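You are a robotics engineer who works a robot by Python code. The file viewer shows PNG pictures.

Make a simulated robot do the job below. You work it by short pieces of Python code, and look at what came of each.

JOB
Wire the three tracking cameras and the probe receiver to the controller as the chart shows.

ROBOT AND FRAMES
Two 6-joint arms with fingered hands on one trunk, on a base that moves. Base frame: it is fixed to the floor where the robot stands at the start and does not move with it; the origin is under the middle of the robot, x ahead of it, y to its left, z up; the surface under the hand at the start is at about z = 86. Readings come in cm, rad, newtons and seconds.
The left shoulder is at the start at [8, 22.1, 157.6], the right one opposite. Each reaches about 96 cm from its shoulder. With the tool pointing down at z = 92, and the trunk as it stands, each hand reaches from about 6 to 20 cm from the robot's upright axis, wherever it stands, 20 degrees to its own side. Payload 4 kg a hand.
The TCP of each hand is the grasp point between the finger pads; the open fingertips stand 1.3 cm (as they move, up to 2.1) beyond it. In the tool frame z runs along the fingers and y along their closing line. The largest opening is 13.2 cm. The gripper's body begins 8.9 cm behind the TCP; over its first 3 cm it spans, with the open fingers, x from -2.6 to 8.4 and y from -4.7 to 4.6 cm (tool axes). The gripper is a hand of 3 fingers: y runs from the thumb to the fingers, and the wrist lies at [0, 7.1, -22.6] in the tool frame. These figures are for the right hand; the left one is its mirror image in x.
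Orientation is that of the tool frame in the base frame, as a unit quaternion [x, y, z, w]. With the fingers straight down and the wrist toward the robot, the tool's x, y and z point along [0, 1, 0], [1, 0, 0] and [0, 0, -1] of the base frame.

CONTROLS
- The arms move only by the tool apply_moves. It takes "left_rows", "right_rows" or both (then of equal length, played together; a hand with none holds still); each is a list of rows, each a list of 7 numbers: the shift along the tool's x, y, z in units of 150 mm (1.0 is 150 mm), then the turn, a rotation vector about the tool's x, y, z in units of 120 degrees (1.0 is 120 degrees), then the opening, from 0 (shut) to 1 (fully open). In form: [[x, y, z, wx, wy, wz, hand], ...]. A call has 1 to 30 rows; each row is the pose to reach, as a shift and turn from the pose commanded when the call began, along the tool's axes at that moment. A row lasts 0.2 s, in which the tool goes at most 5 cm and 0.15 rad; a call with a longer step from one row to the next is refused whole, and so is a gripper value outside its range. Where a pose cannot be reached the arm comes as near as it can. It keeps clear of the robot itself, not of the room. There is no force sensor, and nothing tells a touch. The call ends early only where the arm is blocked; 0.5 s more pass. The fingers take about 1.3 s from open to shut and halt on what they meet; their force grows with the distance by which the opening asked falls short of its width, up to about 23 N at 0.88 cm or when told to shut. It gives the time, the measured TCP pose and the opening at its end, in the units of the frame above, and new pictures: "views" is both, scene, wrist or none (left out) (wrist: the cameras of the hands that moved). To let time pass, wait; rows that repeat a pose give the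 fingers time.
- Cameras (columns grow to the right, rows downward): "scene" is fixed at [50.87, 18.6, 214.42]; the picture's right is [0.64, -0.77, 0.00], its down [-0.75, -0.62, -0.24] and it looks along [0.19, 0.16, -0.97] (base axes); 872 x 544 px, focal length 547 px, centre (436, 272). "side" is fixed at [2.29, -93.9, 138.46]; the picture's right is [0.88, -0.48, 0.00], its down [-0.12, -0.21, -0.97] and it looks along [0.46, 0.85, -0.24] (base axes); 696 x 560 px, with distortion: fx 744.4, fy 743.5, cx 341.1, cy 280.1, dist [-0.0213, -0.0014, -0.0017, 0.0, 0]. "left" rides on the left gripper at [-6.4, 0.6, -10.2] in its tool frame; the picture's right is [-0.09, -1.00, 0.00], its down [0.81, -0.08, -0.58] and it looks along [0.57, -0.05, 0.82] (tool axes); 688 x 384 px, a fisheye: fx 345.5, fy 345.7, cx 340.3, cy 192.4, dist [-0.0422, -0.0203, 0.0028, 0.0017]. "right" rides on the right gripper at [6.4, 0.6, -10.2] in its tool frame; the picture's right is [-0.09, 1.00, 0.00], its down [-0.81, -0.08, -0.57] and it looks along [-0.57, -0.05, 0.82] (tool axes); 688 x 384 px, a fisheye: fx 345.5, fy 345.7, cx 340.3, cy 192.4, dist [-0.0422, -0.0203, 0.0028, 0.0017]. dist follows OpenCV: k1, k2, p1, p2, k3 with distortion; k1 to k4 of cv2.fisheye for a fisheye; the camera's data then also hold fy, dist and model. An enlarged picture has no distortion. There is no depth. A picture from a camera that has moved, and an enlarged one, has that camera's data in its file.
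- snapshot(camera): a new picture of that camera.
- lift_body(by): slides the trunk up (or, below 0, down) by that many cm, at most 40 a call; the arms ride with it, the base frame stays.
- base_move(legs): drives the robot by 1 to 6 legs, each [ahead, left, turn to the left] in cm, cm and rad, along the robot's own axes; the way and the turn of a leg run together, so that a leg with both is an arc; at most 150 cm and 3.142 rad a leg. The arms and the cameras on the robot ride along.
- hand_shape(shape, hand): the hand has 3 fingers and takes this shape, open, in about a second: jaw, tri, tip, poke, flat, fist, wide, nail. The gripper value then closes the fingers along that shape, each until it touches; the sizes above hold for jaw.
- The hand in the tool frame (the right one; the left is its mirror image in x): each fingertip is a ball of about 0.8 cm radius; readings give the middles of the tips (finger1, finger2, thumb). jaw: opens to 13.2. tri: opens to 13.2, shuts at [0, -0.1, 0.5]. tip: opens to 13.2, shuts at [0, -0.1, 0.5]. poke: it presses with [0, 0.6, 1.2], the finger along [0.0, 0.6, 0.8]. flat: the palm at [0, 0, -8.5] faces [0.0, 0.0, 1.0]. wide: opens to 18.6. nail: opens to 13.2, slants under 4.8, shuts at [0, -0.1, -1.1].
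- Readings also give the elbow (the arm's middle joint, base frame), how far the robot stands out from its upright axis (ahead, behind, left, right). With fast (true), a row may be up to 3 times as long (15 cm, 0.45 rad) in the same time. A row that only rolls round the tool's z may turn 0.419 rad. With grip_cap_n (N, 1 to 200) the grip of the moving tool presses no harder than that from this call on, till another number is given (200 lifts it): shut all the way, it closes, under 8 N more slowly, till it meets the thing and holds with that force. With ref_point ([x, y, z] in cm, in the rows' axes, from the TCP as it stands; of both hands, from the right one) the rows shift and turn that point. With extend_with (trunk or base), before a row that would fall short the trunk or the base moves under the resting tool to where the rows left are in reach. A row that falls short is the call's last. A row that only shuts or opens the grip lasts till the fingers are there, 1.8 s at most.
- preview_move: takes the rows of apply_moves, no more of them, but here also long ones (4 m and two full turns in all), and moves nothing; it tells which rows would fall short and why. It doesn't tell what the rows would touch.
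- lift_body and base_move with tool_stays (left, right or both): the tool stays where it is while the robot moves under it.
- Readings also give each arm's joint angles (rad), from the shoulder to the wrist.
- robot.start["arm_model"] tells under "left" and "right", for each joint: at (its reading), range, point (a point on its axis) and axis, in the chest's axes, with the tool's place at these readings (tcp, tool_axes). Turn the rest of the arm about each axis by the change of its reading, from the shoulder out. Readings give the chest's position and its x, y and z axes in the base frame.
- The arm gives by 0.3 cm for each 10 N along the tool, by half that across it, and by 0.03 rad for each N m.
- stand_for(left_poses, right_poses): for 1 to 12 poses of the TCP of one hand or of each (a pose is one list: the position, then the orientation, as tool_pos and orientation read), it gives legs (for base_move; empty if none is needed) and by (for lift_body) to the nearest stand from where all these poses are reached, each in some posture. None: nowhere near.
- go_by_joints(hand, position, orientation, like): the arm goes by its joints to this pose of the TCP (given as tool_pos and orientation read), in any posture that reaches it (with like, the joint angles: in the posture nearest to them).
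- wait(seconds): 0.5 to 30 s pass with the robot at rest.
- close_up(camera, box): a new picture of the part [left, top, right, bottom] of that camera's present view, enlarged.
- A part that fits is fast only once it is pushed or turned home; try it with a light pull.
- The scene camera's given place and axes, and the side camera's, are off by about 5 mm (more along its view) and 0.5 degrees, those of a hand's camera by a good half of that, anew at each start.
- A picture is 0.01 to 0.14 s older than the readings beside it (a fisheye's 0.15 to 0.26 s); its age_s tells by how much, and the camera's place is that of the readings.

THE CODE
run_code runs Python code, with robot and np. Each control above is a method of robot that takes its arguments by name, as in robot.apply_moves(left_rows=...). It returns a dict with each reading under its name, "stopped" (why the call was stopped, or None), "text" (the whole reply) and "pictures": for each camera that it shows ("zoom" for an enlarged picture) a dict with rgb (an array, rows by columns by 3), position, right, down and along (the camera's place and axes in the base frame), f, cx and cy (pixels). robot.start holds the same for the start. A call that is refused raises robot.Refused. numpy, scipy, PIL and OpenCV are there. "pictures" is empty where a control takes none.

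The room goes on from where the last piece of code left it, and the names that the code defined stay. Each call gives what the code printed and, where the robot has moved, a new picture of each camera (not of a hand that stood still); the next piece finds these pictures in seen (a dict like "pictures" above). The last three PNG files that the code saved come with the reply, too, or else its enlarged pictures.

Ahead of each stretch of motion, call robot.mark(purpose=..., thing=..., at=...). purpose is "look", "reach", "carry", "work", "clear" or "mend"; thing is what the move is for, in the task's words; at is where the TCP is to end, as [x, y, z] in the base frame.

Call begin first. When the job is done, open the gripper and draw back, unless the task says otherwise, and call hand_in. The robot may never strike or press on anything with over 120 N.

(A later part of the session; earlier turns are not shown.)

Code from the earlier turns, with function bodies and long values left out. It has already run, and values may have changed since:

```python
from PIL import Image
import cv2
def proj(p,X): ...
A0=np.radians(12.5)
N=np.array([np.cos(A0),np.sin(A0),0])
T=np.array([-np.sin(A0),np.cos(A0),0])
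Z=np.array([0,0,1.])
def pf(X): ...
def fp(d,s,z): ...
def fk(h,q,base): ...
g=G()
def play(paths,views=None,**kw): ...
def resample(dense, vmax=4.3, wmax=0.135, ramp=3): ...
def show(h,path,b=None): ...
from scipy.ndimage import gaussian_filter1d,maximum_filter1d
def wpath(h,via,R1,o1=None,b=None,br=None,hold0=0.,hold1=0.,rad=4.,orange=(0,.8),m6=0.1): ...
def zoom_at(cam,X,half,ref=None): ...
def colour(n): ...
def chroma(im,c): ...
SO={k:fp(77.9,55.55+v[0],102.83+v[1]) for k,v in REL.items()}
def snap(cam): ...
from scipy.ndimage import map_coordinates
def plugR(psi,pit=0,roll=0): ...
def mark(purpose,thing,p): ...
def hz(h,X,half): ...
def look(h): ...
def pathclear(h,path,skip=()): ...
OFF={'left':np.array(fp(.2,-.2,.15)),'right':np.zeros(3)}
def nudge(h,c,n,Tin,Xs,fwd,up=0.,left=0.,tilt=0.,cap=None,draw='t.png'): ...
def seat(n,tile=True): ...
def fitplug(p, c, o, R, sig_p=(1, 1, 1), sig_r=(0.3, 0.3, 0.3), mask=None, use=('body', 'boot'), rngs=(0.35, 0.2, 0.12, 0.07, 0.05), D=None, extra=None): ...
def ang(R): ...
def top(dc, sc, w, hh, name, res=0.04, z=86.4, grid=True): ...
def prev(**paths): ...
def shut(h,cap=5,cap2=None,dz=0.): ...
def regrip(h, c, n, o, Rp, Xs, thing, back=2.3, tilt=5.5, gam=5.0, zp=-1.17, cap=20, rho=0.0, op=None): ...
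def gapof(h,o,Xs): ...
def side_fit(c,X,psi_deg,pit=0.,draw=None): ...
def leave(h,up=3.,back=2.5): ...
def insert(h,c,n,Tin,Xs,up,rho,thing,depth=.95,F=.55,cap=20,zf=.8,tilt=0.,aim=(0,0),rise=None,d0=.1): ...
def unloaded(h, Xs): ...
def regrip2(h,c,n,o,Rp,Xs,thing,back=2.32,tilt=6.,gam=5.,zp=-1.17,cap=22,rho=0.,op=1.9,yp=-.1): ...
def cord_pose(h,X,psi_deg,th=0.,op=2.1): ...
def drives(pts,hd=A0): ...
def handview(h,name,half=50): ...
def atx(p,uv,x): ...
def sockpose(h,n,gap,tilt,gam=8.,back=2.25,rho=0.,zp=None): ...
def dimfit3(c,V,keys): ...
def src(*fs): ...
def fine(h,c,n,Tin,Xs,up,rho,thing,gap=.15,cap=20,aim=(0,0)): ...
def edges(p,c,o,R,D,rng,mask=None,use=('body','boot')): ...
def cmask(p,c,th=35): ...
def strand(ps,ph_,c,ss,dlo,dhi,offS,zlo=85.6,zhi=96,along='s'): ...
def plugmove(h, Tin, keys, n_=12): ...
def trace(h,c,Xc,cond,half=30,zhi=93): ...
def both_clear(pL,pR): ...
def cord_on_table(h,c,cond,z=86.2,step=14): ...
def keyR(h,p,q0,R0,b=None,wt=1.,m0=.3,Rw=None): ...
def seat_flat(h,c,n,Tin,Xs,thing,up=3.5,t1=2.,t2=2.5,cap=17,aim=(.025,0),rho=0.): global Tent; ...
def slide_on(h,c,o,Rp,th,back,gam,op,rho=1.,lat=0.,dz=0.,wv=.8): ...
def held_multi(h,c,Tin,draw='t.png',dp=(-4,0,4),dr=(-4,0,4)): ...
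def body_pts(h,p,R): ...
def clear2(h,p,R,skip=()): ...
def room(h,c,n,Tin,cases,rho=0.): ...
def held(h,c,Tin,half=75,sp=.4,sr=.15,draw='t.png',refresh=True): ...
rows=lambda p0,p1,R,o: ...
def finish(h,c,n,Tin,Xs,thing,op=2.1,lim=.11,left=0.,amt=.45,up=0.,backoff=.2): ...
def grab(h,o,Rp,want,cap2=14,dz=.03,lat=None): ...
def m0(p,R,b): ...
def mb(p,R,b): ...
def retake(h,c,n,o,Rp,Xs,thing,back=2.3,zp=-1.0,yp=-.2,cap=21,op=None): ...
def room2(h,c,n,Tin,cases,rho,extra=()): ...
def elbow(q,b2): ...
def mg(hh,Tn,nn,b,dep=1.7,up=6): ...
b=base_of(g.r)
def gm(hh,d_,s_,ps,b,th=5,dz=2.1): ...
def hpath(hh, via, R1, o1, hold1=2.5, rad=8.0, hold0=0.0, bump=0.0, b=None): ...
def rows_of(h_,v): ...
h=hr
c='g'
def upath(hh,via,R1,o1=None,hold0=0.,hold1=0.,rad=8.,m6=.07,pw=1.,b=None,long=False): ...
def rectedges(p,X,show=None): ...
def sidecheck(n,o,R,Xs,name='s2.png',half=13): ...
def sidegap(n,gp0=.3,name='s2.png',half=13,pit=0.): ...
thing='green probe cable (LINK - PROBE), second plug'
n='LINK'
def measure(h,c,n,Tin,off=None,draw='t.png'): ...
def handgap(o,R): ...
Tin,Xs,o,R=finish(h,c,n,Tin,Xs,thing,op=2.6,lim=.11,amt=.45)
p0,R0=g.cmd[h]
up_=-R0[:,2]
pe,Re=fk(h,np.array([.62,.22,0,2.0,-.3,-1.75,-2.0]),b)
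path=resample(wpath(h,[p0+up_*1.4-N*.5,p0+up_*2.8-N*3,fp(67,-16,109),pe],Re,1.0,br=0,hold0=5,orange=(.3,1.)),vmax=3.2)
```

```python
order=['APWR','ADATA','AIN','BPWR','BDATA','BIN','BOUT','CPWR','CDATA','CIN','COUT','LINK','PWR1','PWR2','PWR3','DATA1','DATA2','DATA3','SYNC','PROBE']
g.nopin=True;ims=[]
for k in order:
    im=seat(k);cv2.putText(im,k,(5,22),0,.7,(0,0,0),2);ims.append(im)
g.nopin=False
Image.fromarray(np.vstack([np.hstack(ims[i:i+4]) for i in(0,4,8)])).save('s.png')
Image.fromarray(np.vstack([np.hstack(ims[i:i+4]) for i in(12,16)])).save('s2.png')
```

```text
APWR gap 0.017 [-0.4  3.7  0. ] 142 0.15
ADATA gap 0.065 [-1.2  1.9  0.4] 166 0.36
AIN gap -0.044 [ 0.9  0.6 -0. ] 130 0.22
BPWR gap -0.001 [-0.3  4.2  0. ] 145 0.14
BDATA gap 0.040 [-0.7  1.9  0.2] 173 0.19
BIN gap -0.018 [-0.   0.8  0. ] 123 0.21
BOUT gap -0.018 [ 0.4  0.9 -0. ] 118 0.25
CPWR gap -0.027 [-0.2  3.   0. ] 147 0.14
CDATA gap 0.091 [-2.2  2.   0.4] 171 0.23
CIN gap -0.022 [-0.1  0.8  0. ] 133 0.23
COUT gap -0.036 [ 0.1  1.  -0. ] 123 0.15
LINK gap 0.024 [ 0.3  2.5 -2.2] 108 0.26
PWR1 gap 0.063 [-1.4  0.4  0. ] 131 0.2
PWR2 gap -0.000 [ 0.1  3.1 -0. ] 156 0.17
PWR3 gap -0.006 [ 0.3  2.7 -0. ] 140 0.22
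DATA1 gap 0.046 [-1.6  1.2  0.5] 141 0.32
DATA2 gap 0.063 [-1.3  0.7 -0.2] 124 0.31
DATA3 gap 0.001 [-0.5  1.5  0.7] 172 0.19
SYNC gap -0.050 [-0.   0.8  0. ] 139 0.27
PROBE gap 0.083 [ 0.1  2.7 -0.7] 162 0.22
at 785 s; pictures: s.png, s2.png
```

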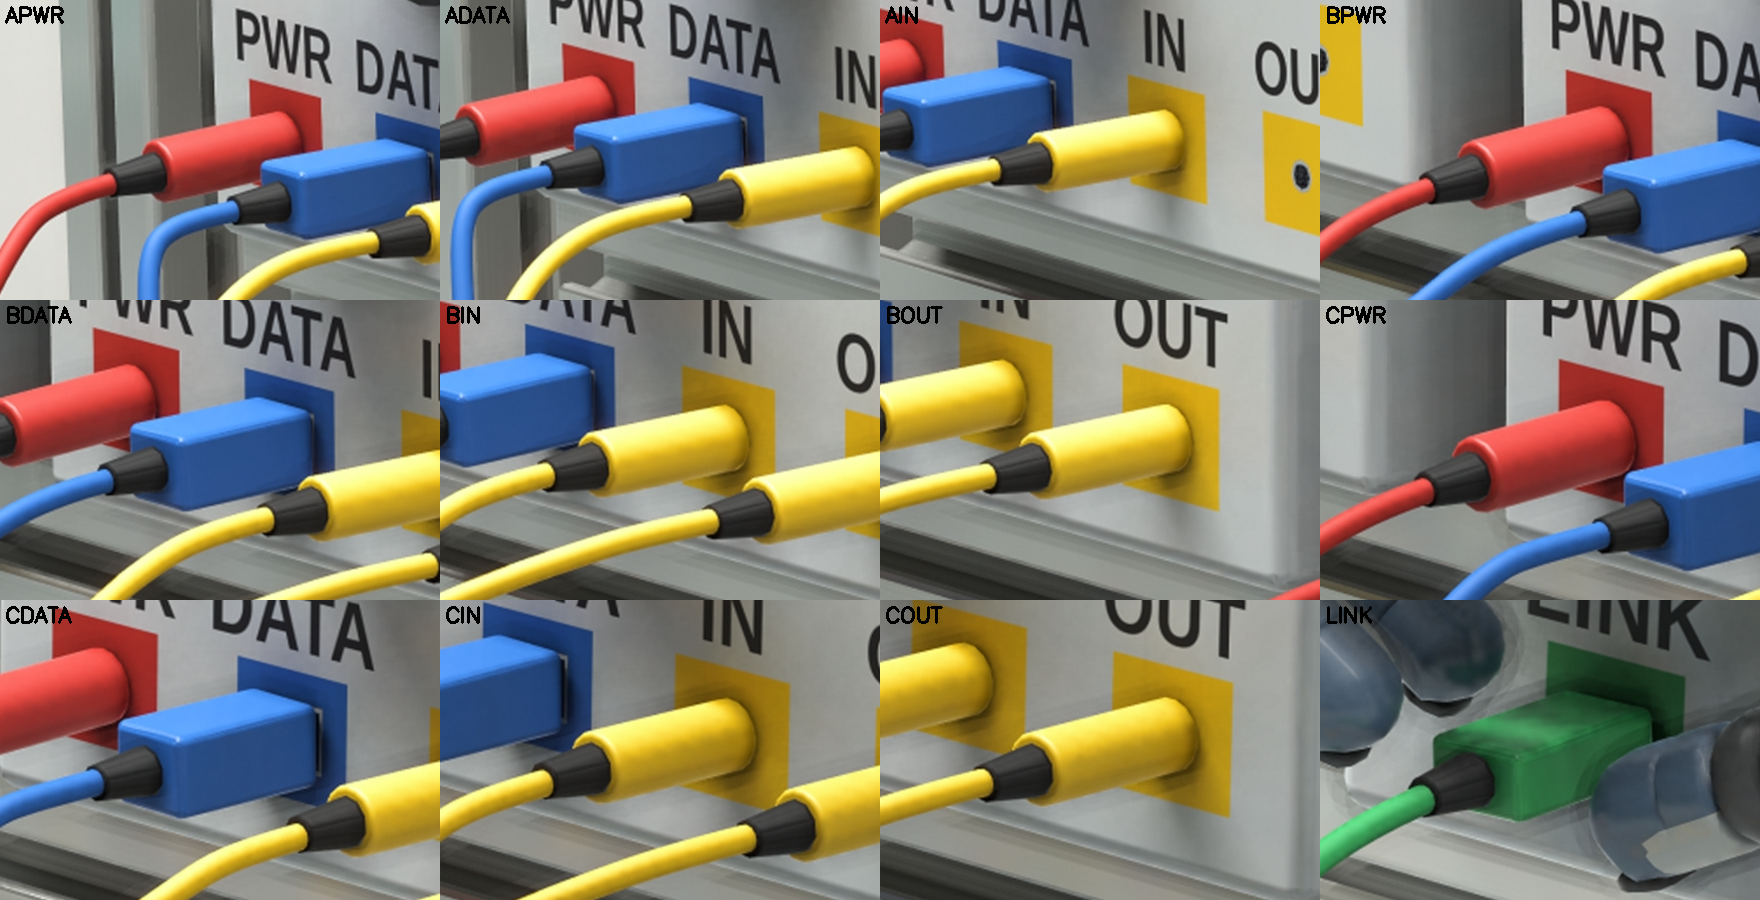

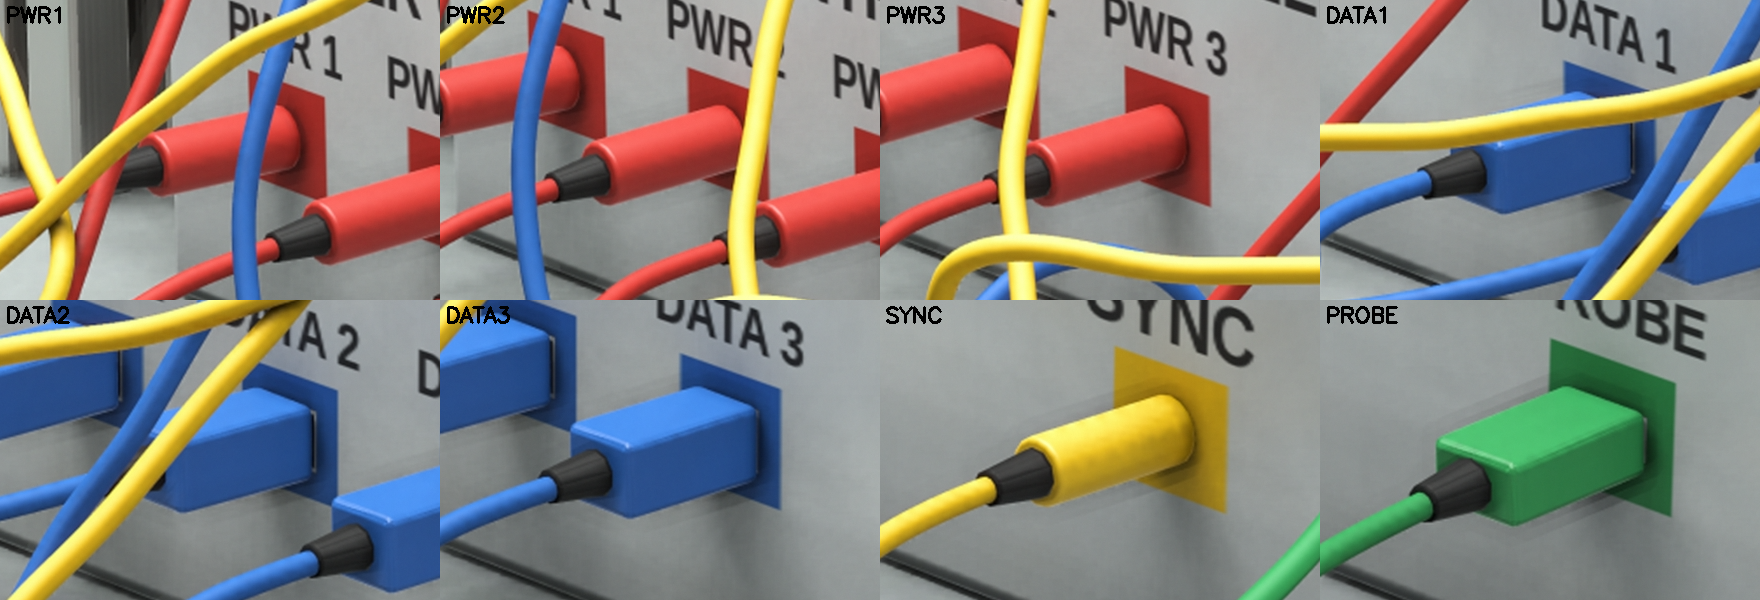

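```python
g.nopin=True;look(h);ims=[]
def topgap(cam,k,half):
    cc=colour(k);X0=SO[k]+(OFF[h] if cam!='scene' else -fp(.45,-.36,.1))
    pz=hz(h,X0-N*1.4,half) if cam!='scene' else zoom_at('scene',X0-N*1.4,half)
    fits=[fitplug(pz,cc,X0+N*x+T*y,plugR(A0,.035),sig_p=(.4,.4,.15 if cam!='scene' else .03),sig_r=(.02,.02,.04),rngs=(.25,.15,.08,.05)) for x in(-.25,0,.25) for y in(-.2,.2)]
    o_,R_,inf=min(fits,key=lambda f_:(f_[2]['med']+.1)/f_[2]['n'])
    ch=cv2.GaussianBlur(chroma(pz['rgb'],cc),(0,0),1.);gs=np.linspace(-.3,.4,141)
    pts=np.array([o_+T*x+Z*1.017 for x in(-1.08,-1.02,-.96,.96,1.02,1.08)]);v=np.array([map_coordinates(ch,proj(pz,pts+N*g_)[:,::-1].T,order=1).mean() for g_ in gs]);gr=-gaussian_filter1d(v,3,order=1)
    print(cam,k,'gap %.3f'%gs[np.argmax(gr)],ang(R_),inf['n'],inf['med'])
    im=cv2.resize(pz['rgb'],None,fx=1,fy=1);uv=proj(pz,o_-N*1.2);sc=pz['f']/np.linalg.norm(o_-pz['position']);im=cv2.resize(cv2.getRectSubPix(im,(int(sc*5),int(sc*5)),tuple(map(float,uv))),(340,340));cv2.putText(im,cam+' '+k,(5,20),0,.6,(0,0,0),2);return im
for k in('PROBE','SYNC','DATA3'): ims.append(topgap('right',k,40))
for k in('PROBE','DATA3','DATA2','DATA1','PWR1','PWR2','CDATA','BDATA','ADATA'): ims.append(topgap('scene',k,16))
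g.nopin=False
Image.fromarray(np.vstack([np.hstack(ims[i:i+4]) for i in(0,4,8)])).save('s.png')
```

```text
right PROBE gap 0.060 [ 0.5  2.7 -0.1] 208 0.18
right SYNC gap -0.060 [-0.4  2.2  0. ] 162 0.09
right DATA3 gap -0.185 [ 0.2  2.1 -0.2] 215 0.18
scene PROBE gap 0.070 [-0.2  2.1 -0.1] 184 0.19
scene DATA3 gap 0.045 [0.6 1.4 3.4] 176 0.42
scene DATA2 gap 0.040 [-1.8  2.   0.2] 92 0.14
scene DATA1 gap 0.060 [-1.7  1.3 -0.1] 177 0.11
scene PWR1 gap 0.075 [-2.3  1.6  0.1] 167 0.51
scene PWR2 gap 0.050 [ 0.2  1.9 -0. ] 166 0.52
scene CDATA gap 0.085 [-1.9  1.3  1.2] 166 0.18
scene BDATA gap 0.140 [-0.4  2.1  0.3] 129 0.14
scene ADATA gap -0.185 [-1.8  1.5 -0.9] 183 0.26
at 785 s; pictures: s.png
```

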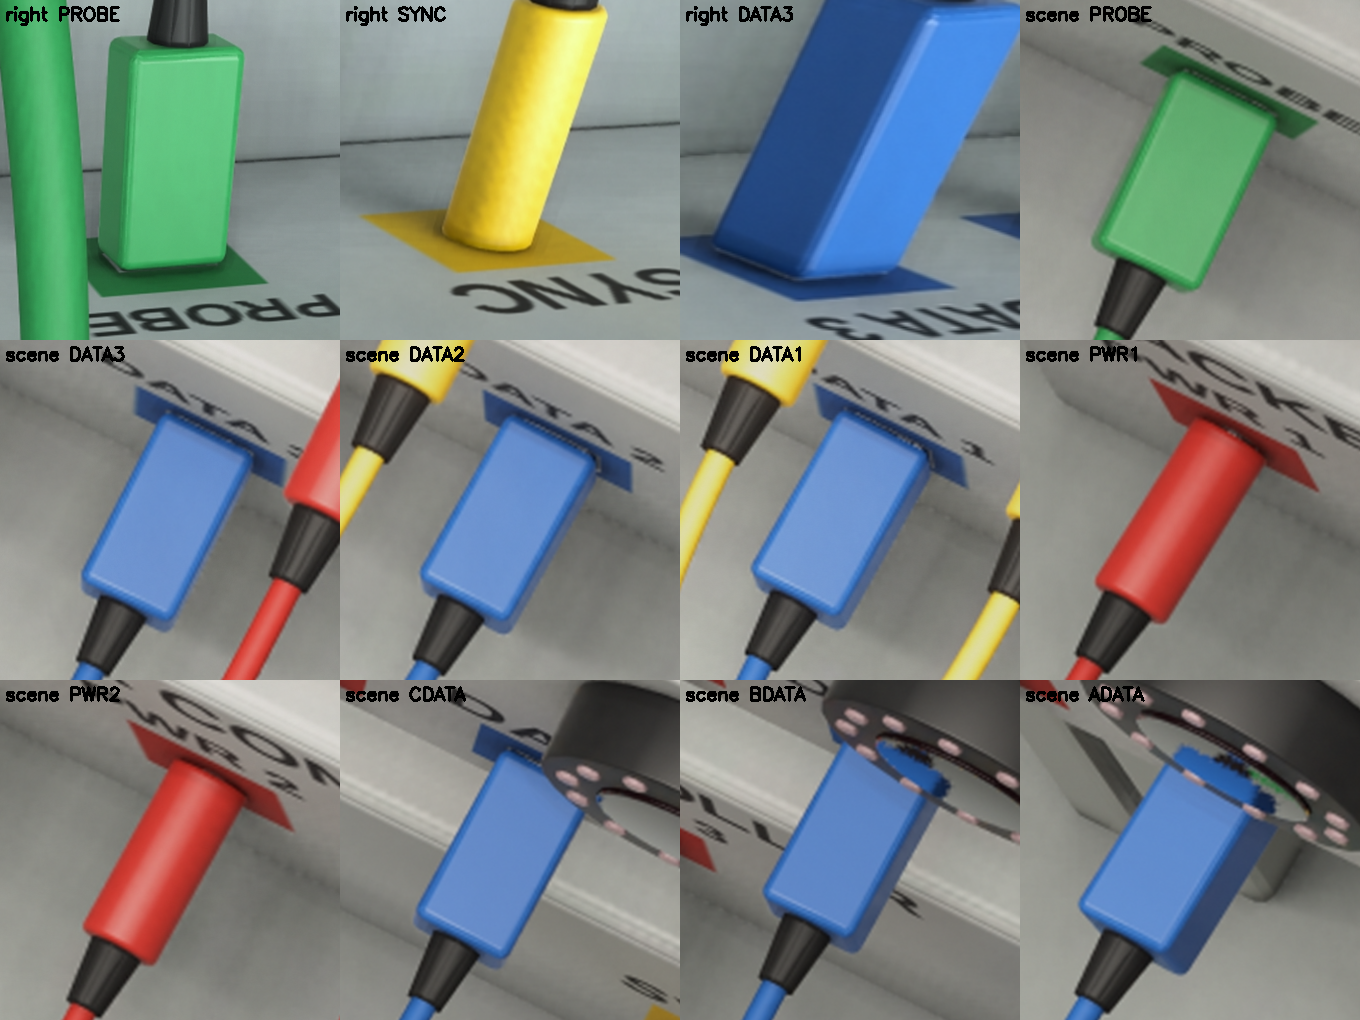

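```python
mark('clear',thing,path[-1][0]);play({h:path})
top(66,24,80,30,'t.png',res=.045,z=92,grid=False)
p_=zoom_at('side',fp(68,24,95),150);Image.fromarray(p_['rgb']).resize((1392,1120),Image.LANCZOS).save('s2.png')
p_=zoom_at('side',fp(66,24,93),75);Image.fromarray(p_['rgb']).resize((1392,1120),Image.LANCZOS).save('s.png')
```

```text
right t 787.6 at [ 61.29 -25.05 117.05] err [ 0.   -0.08 -0.07] rot [-0.001  0.002  0.007] open 13.17
at 788 s; pictures: scene, right, side, t.png, s2.png, s.png
```

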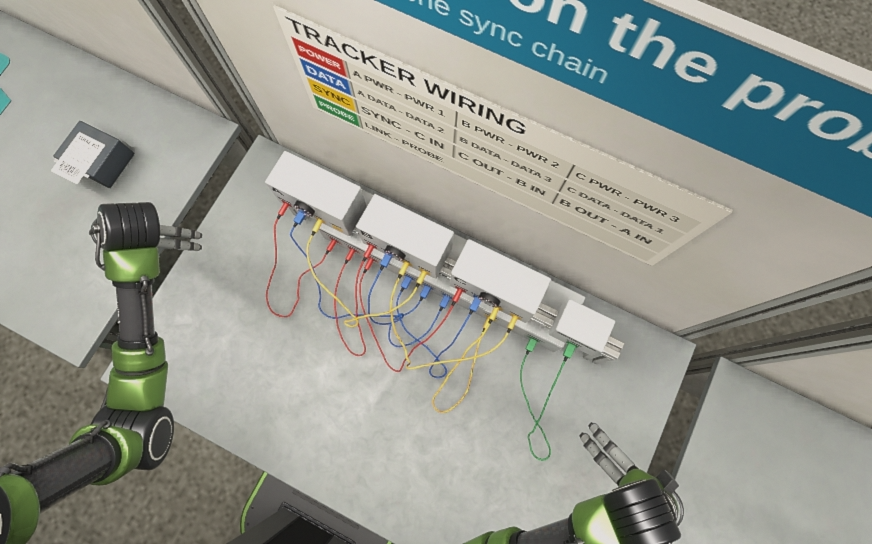

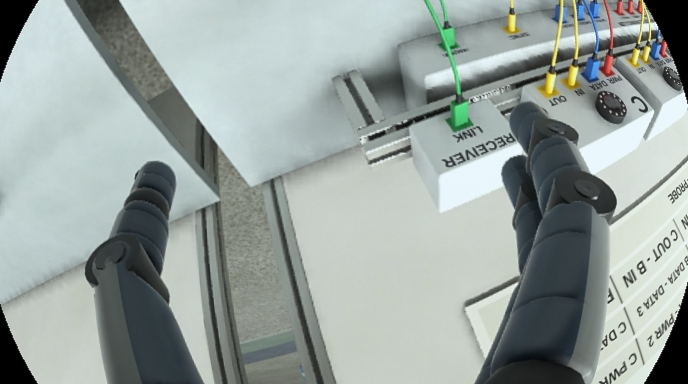

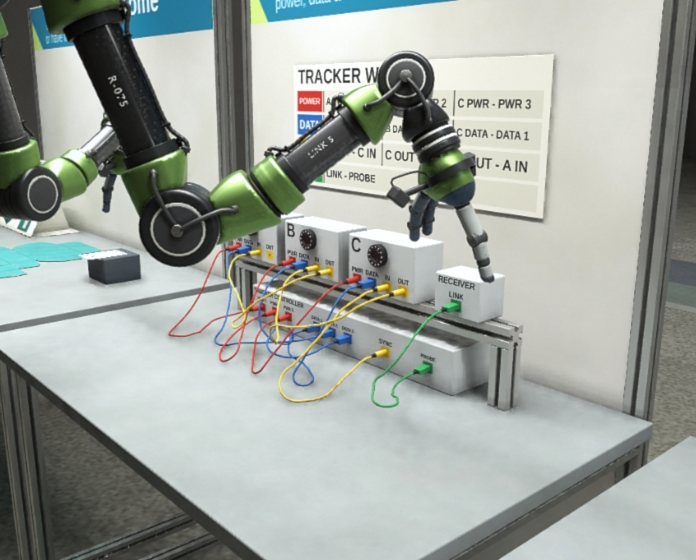

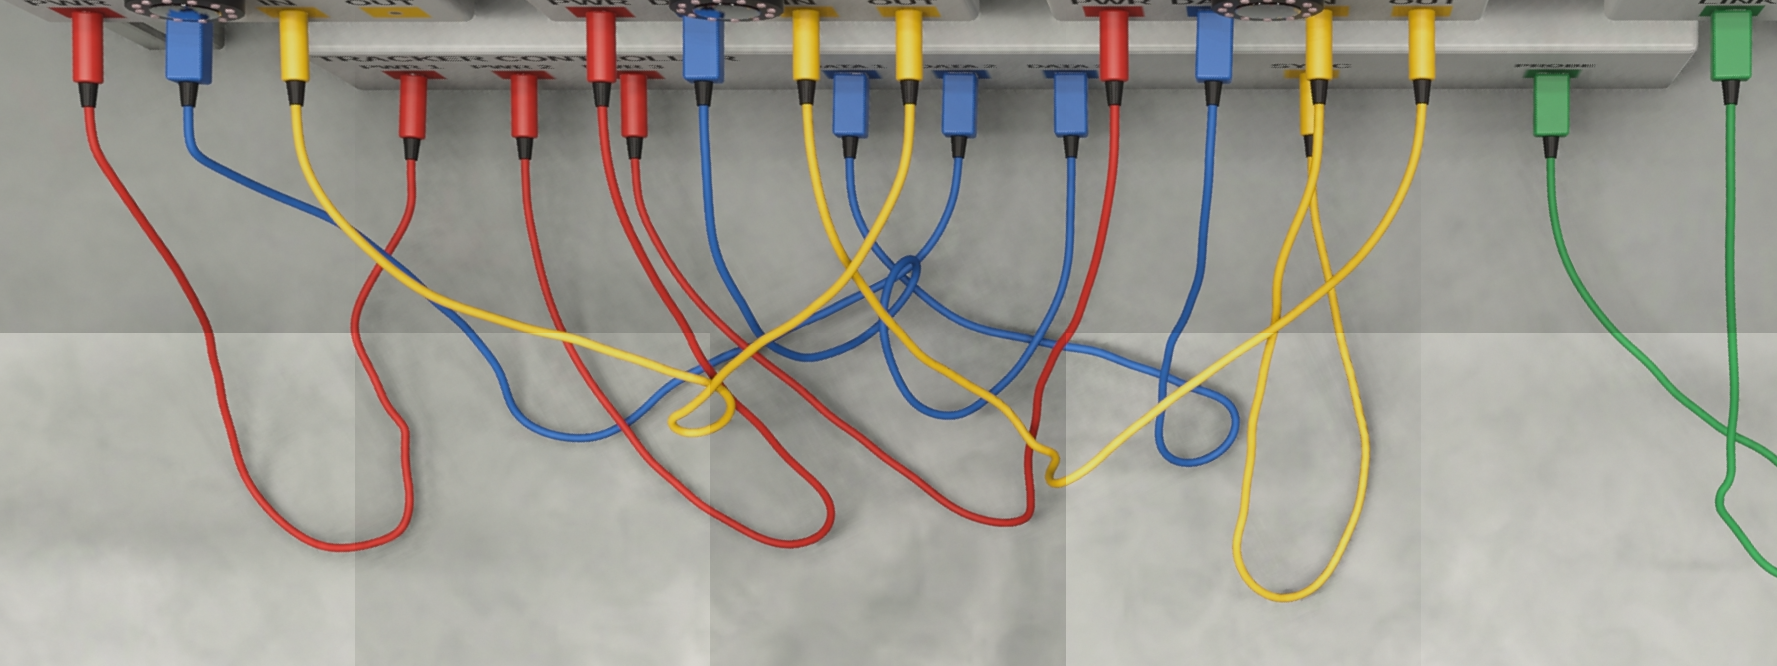

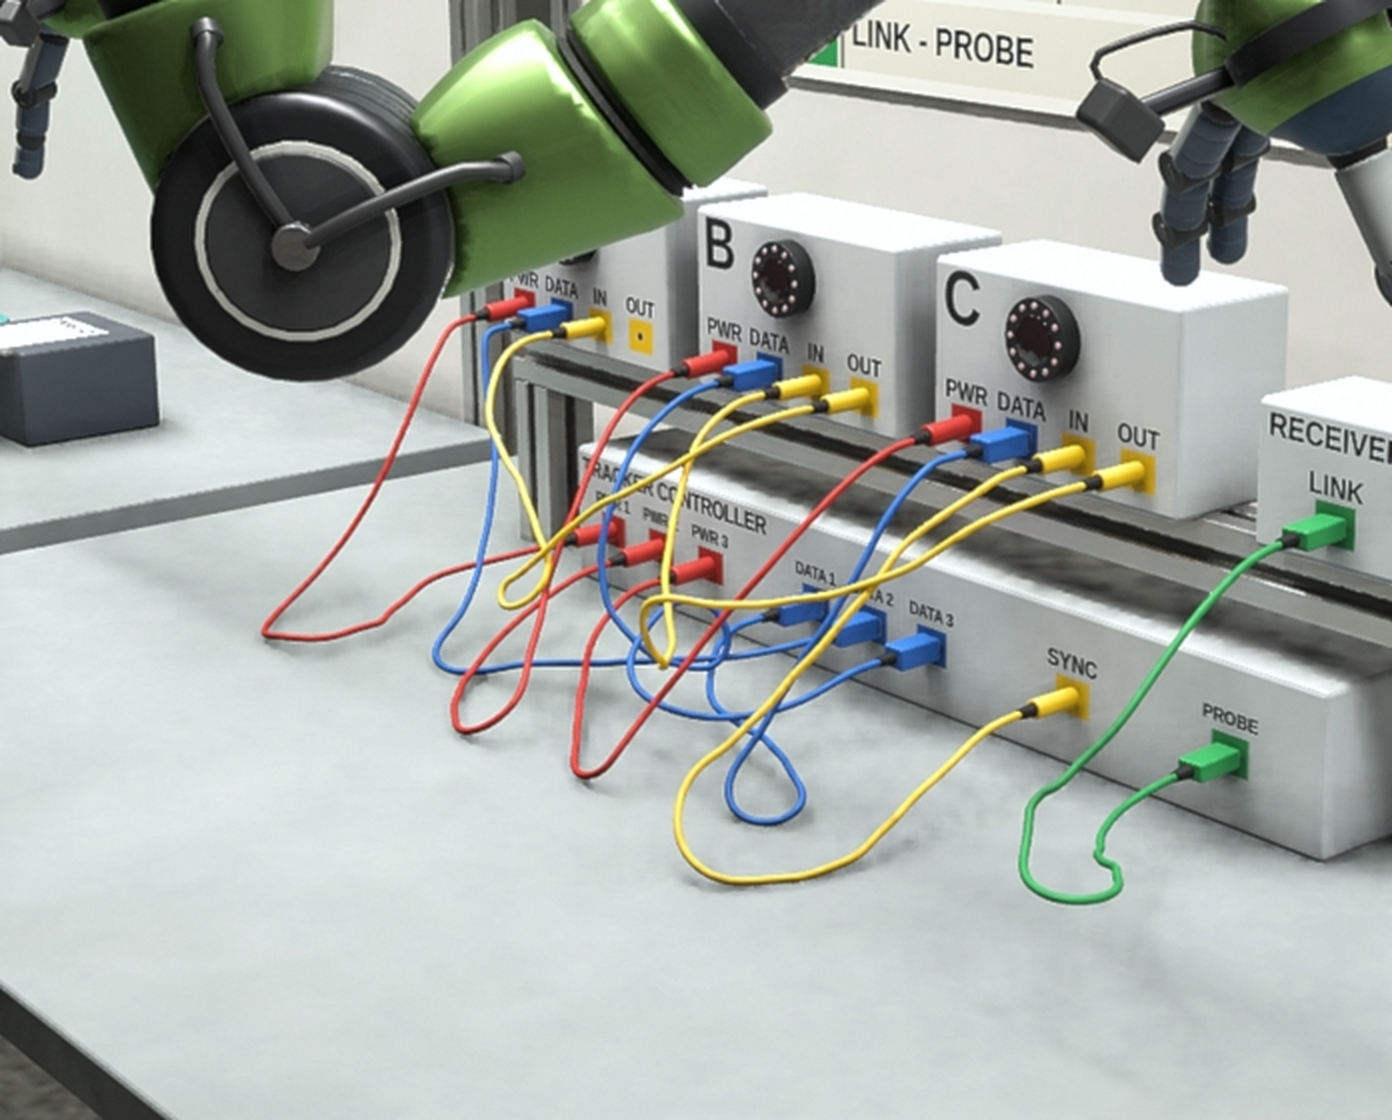

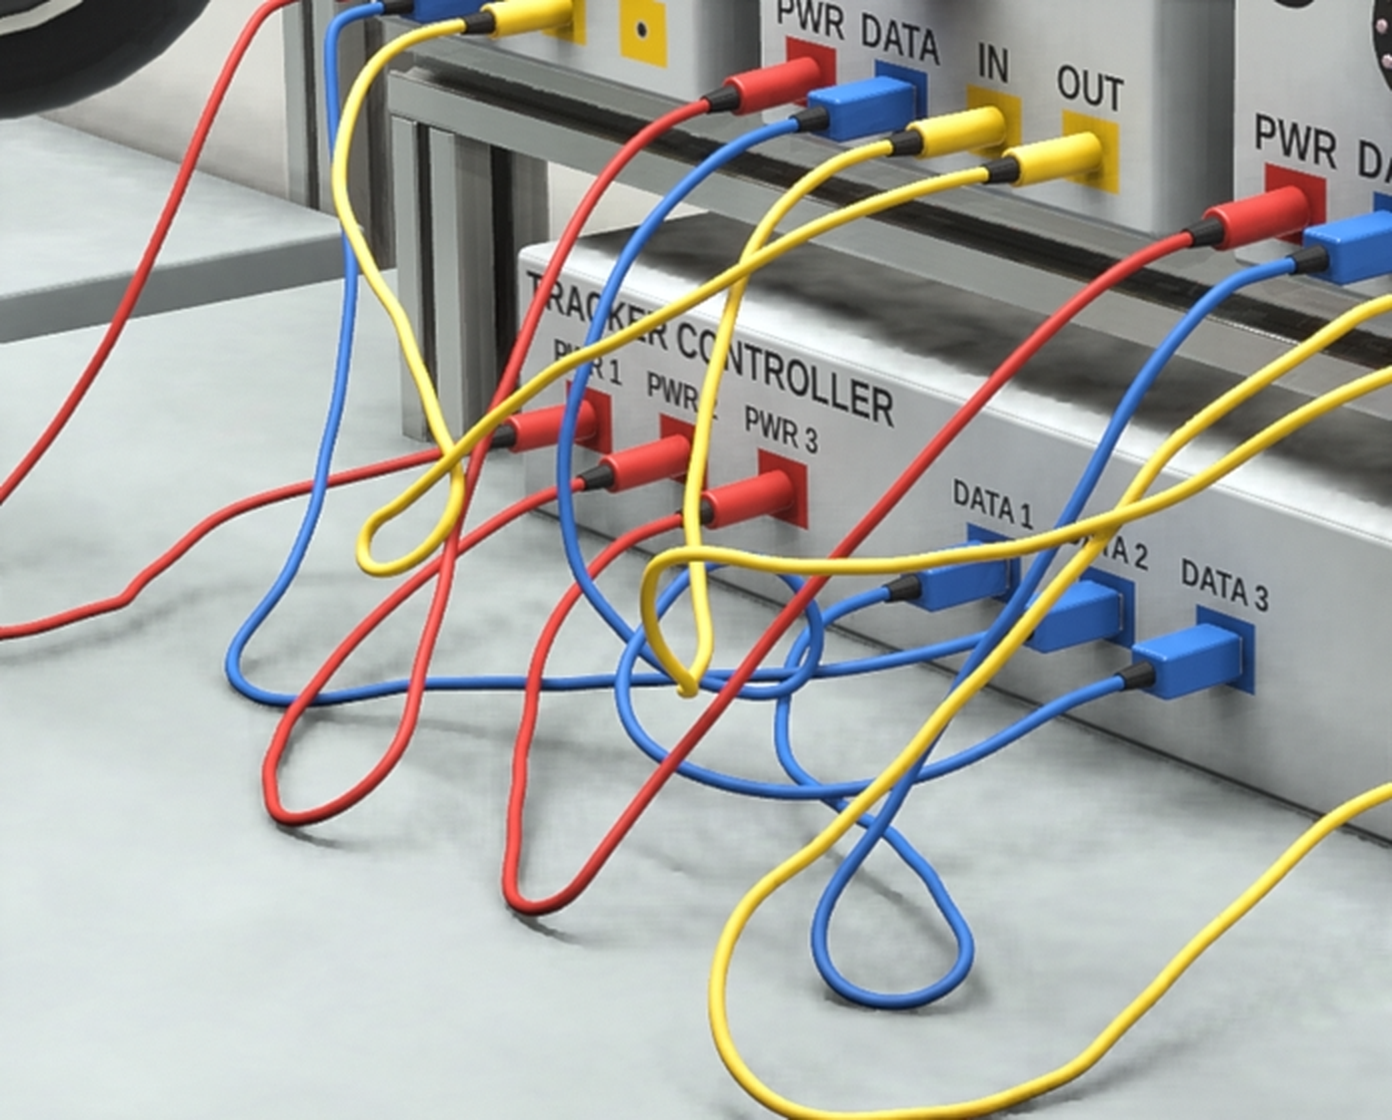

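```python
g.nopin=True;ims=[seat(k) for k in('LINK','PROBE','CPWR','BIN')];g.nopin=False
Image.fromarray(np.hstack(ims)).save('s2.png')
a0=robot.start['pictures']['scene']['rgb'];a1=snap('scene')['rgb'];Image.fromarray(np.hstack([a0,a1])).save('s.png')
print(g.r['left_opening'],g.r['right_opening'])
```

```text
LINK gap 0.043 [ 0.5  2.5 -2.5] 156 0.24
PROBE gap 0.085 [ 0.1  2.8 -0.9] 164 0.23
CPWR gap -0.027 [-0.2  3.   0. ] 146 0.15
BIN gap -0.017 [-0.   0.9 -0. ] 126 0.22
13.14 13.17
at 788 s; pictures: s2.png, s.png
```

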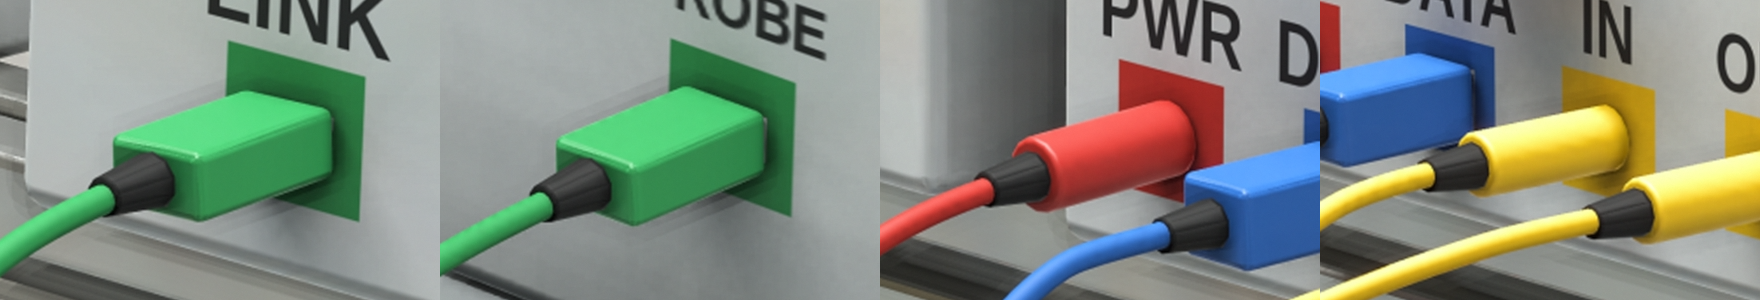

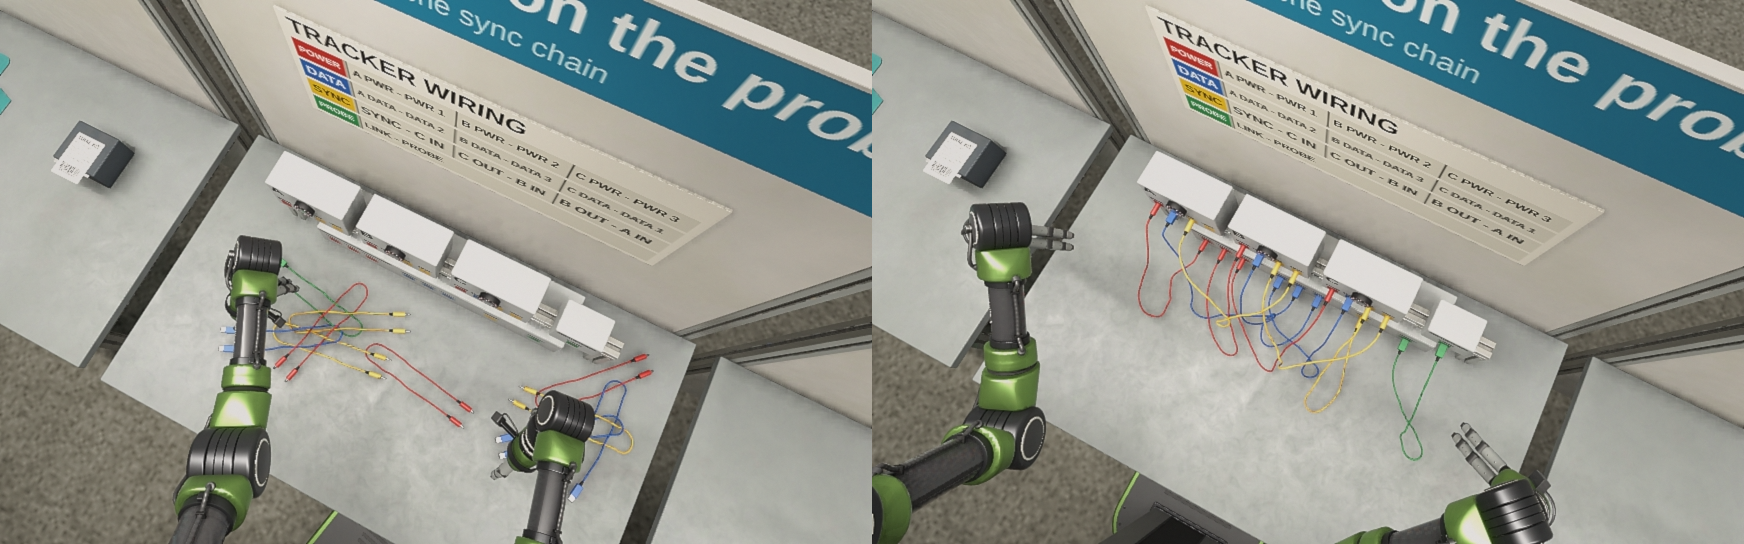

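Request:
hand_in()

```text
Handed in.
```

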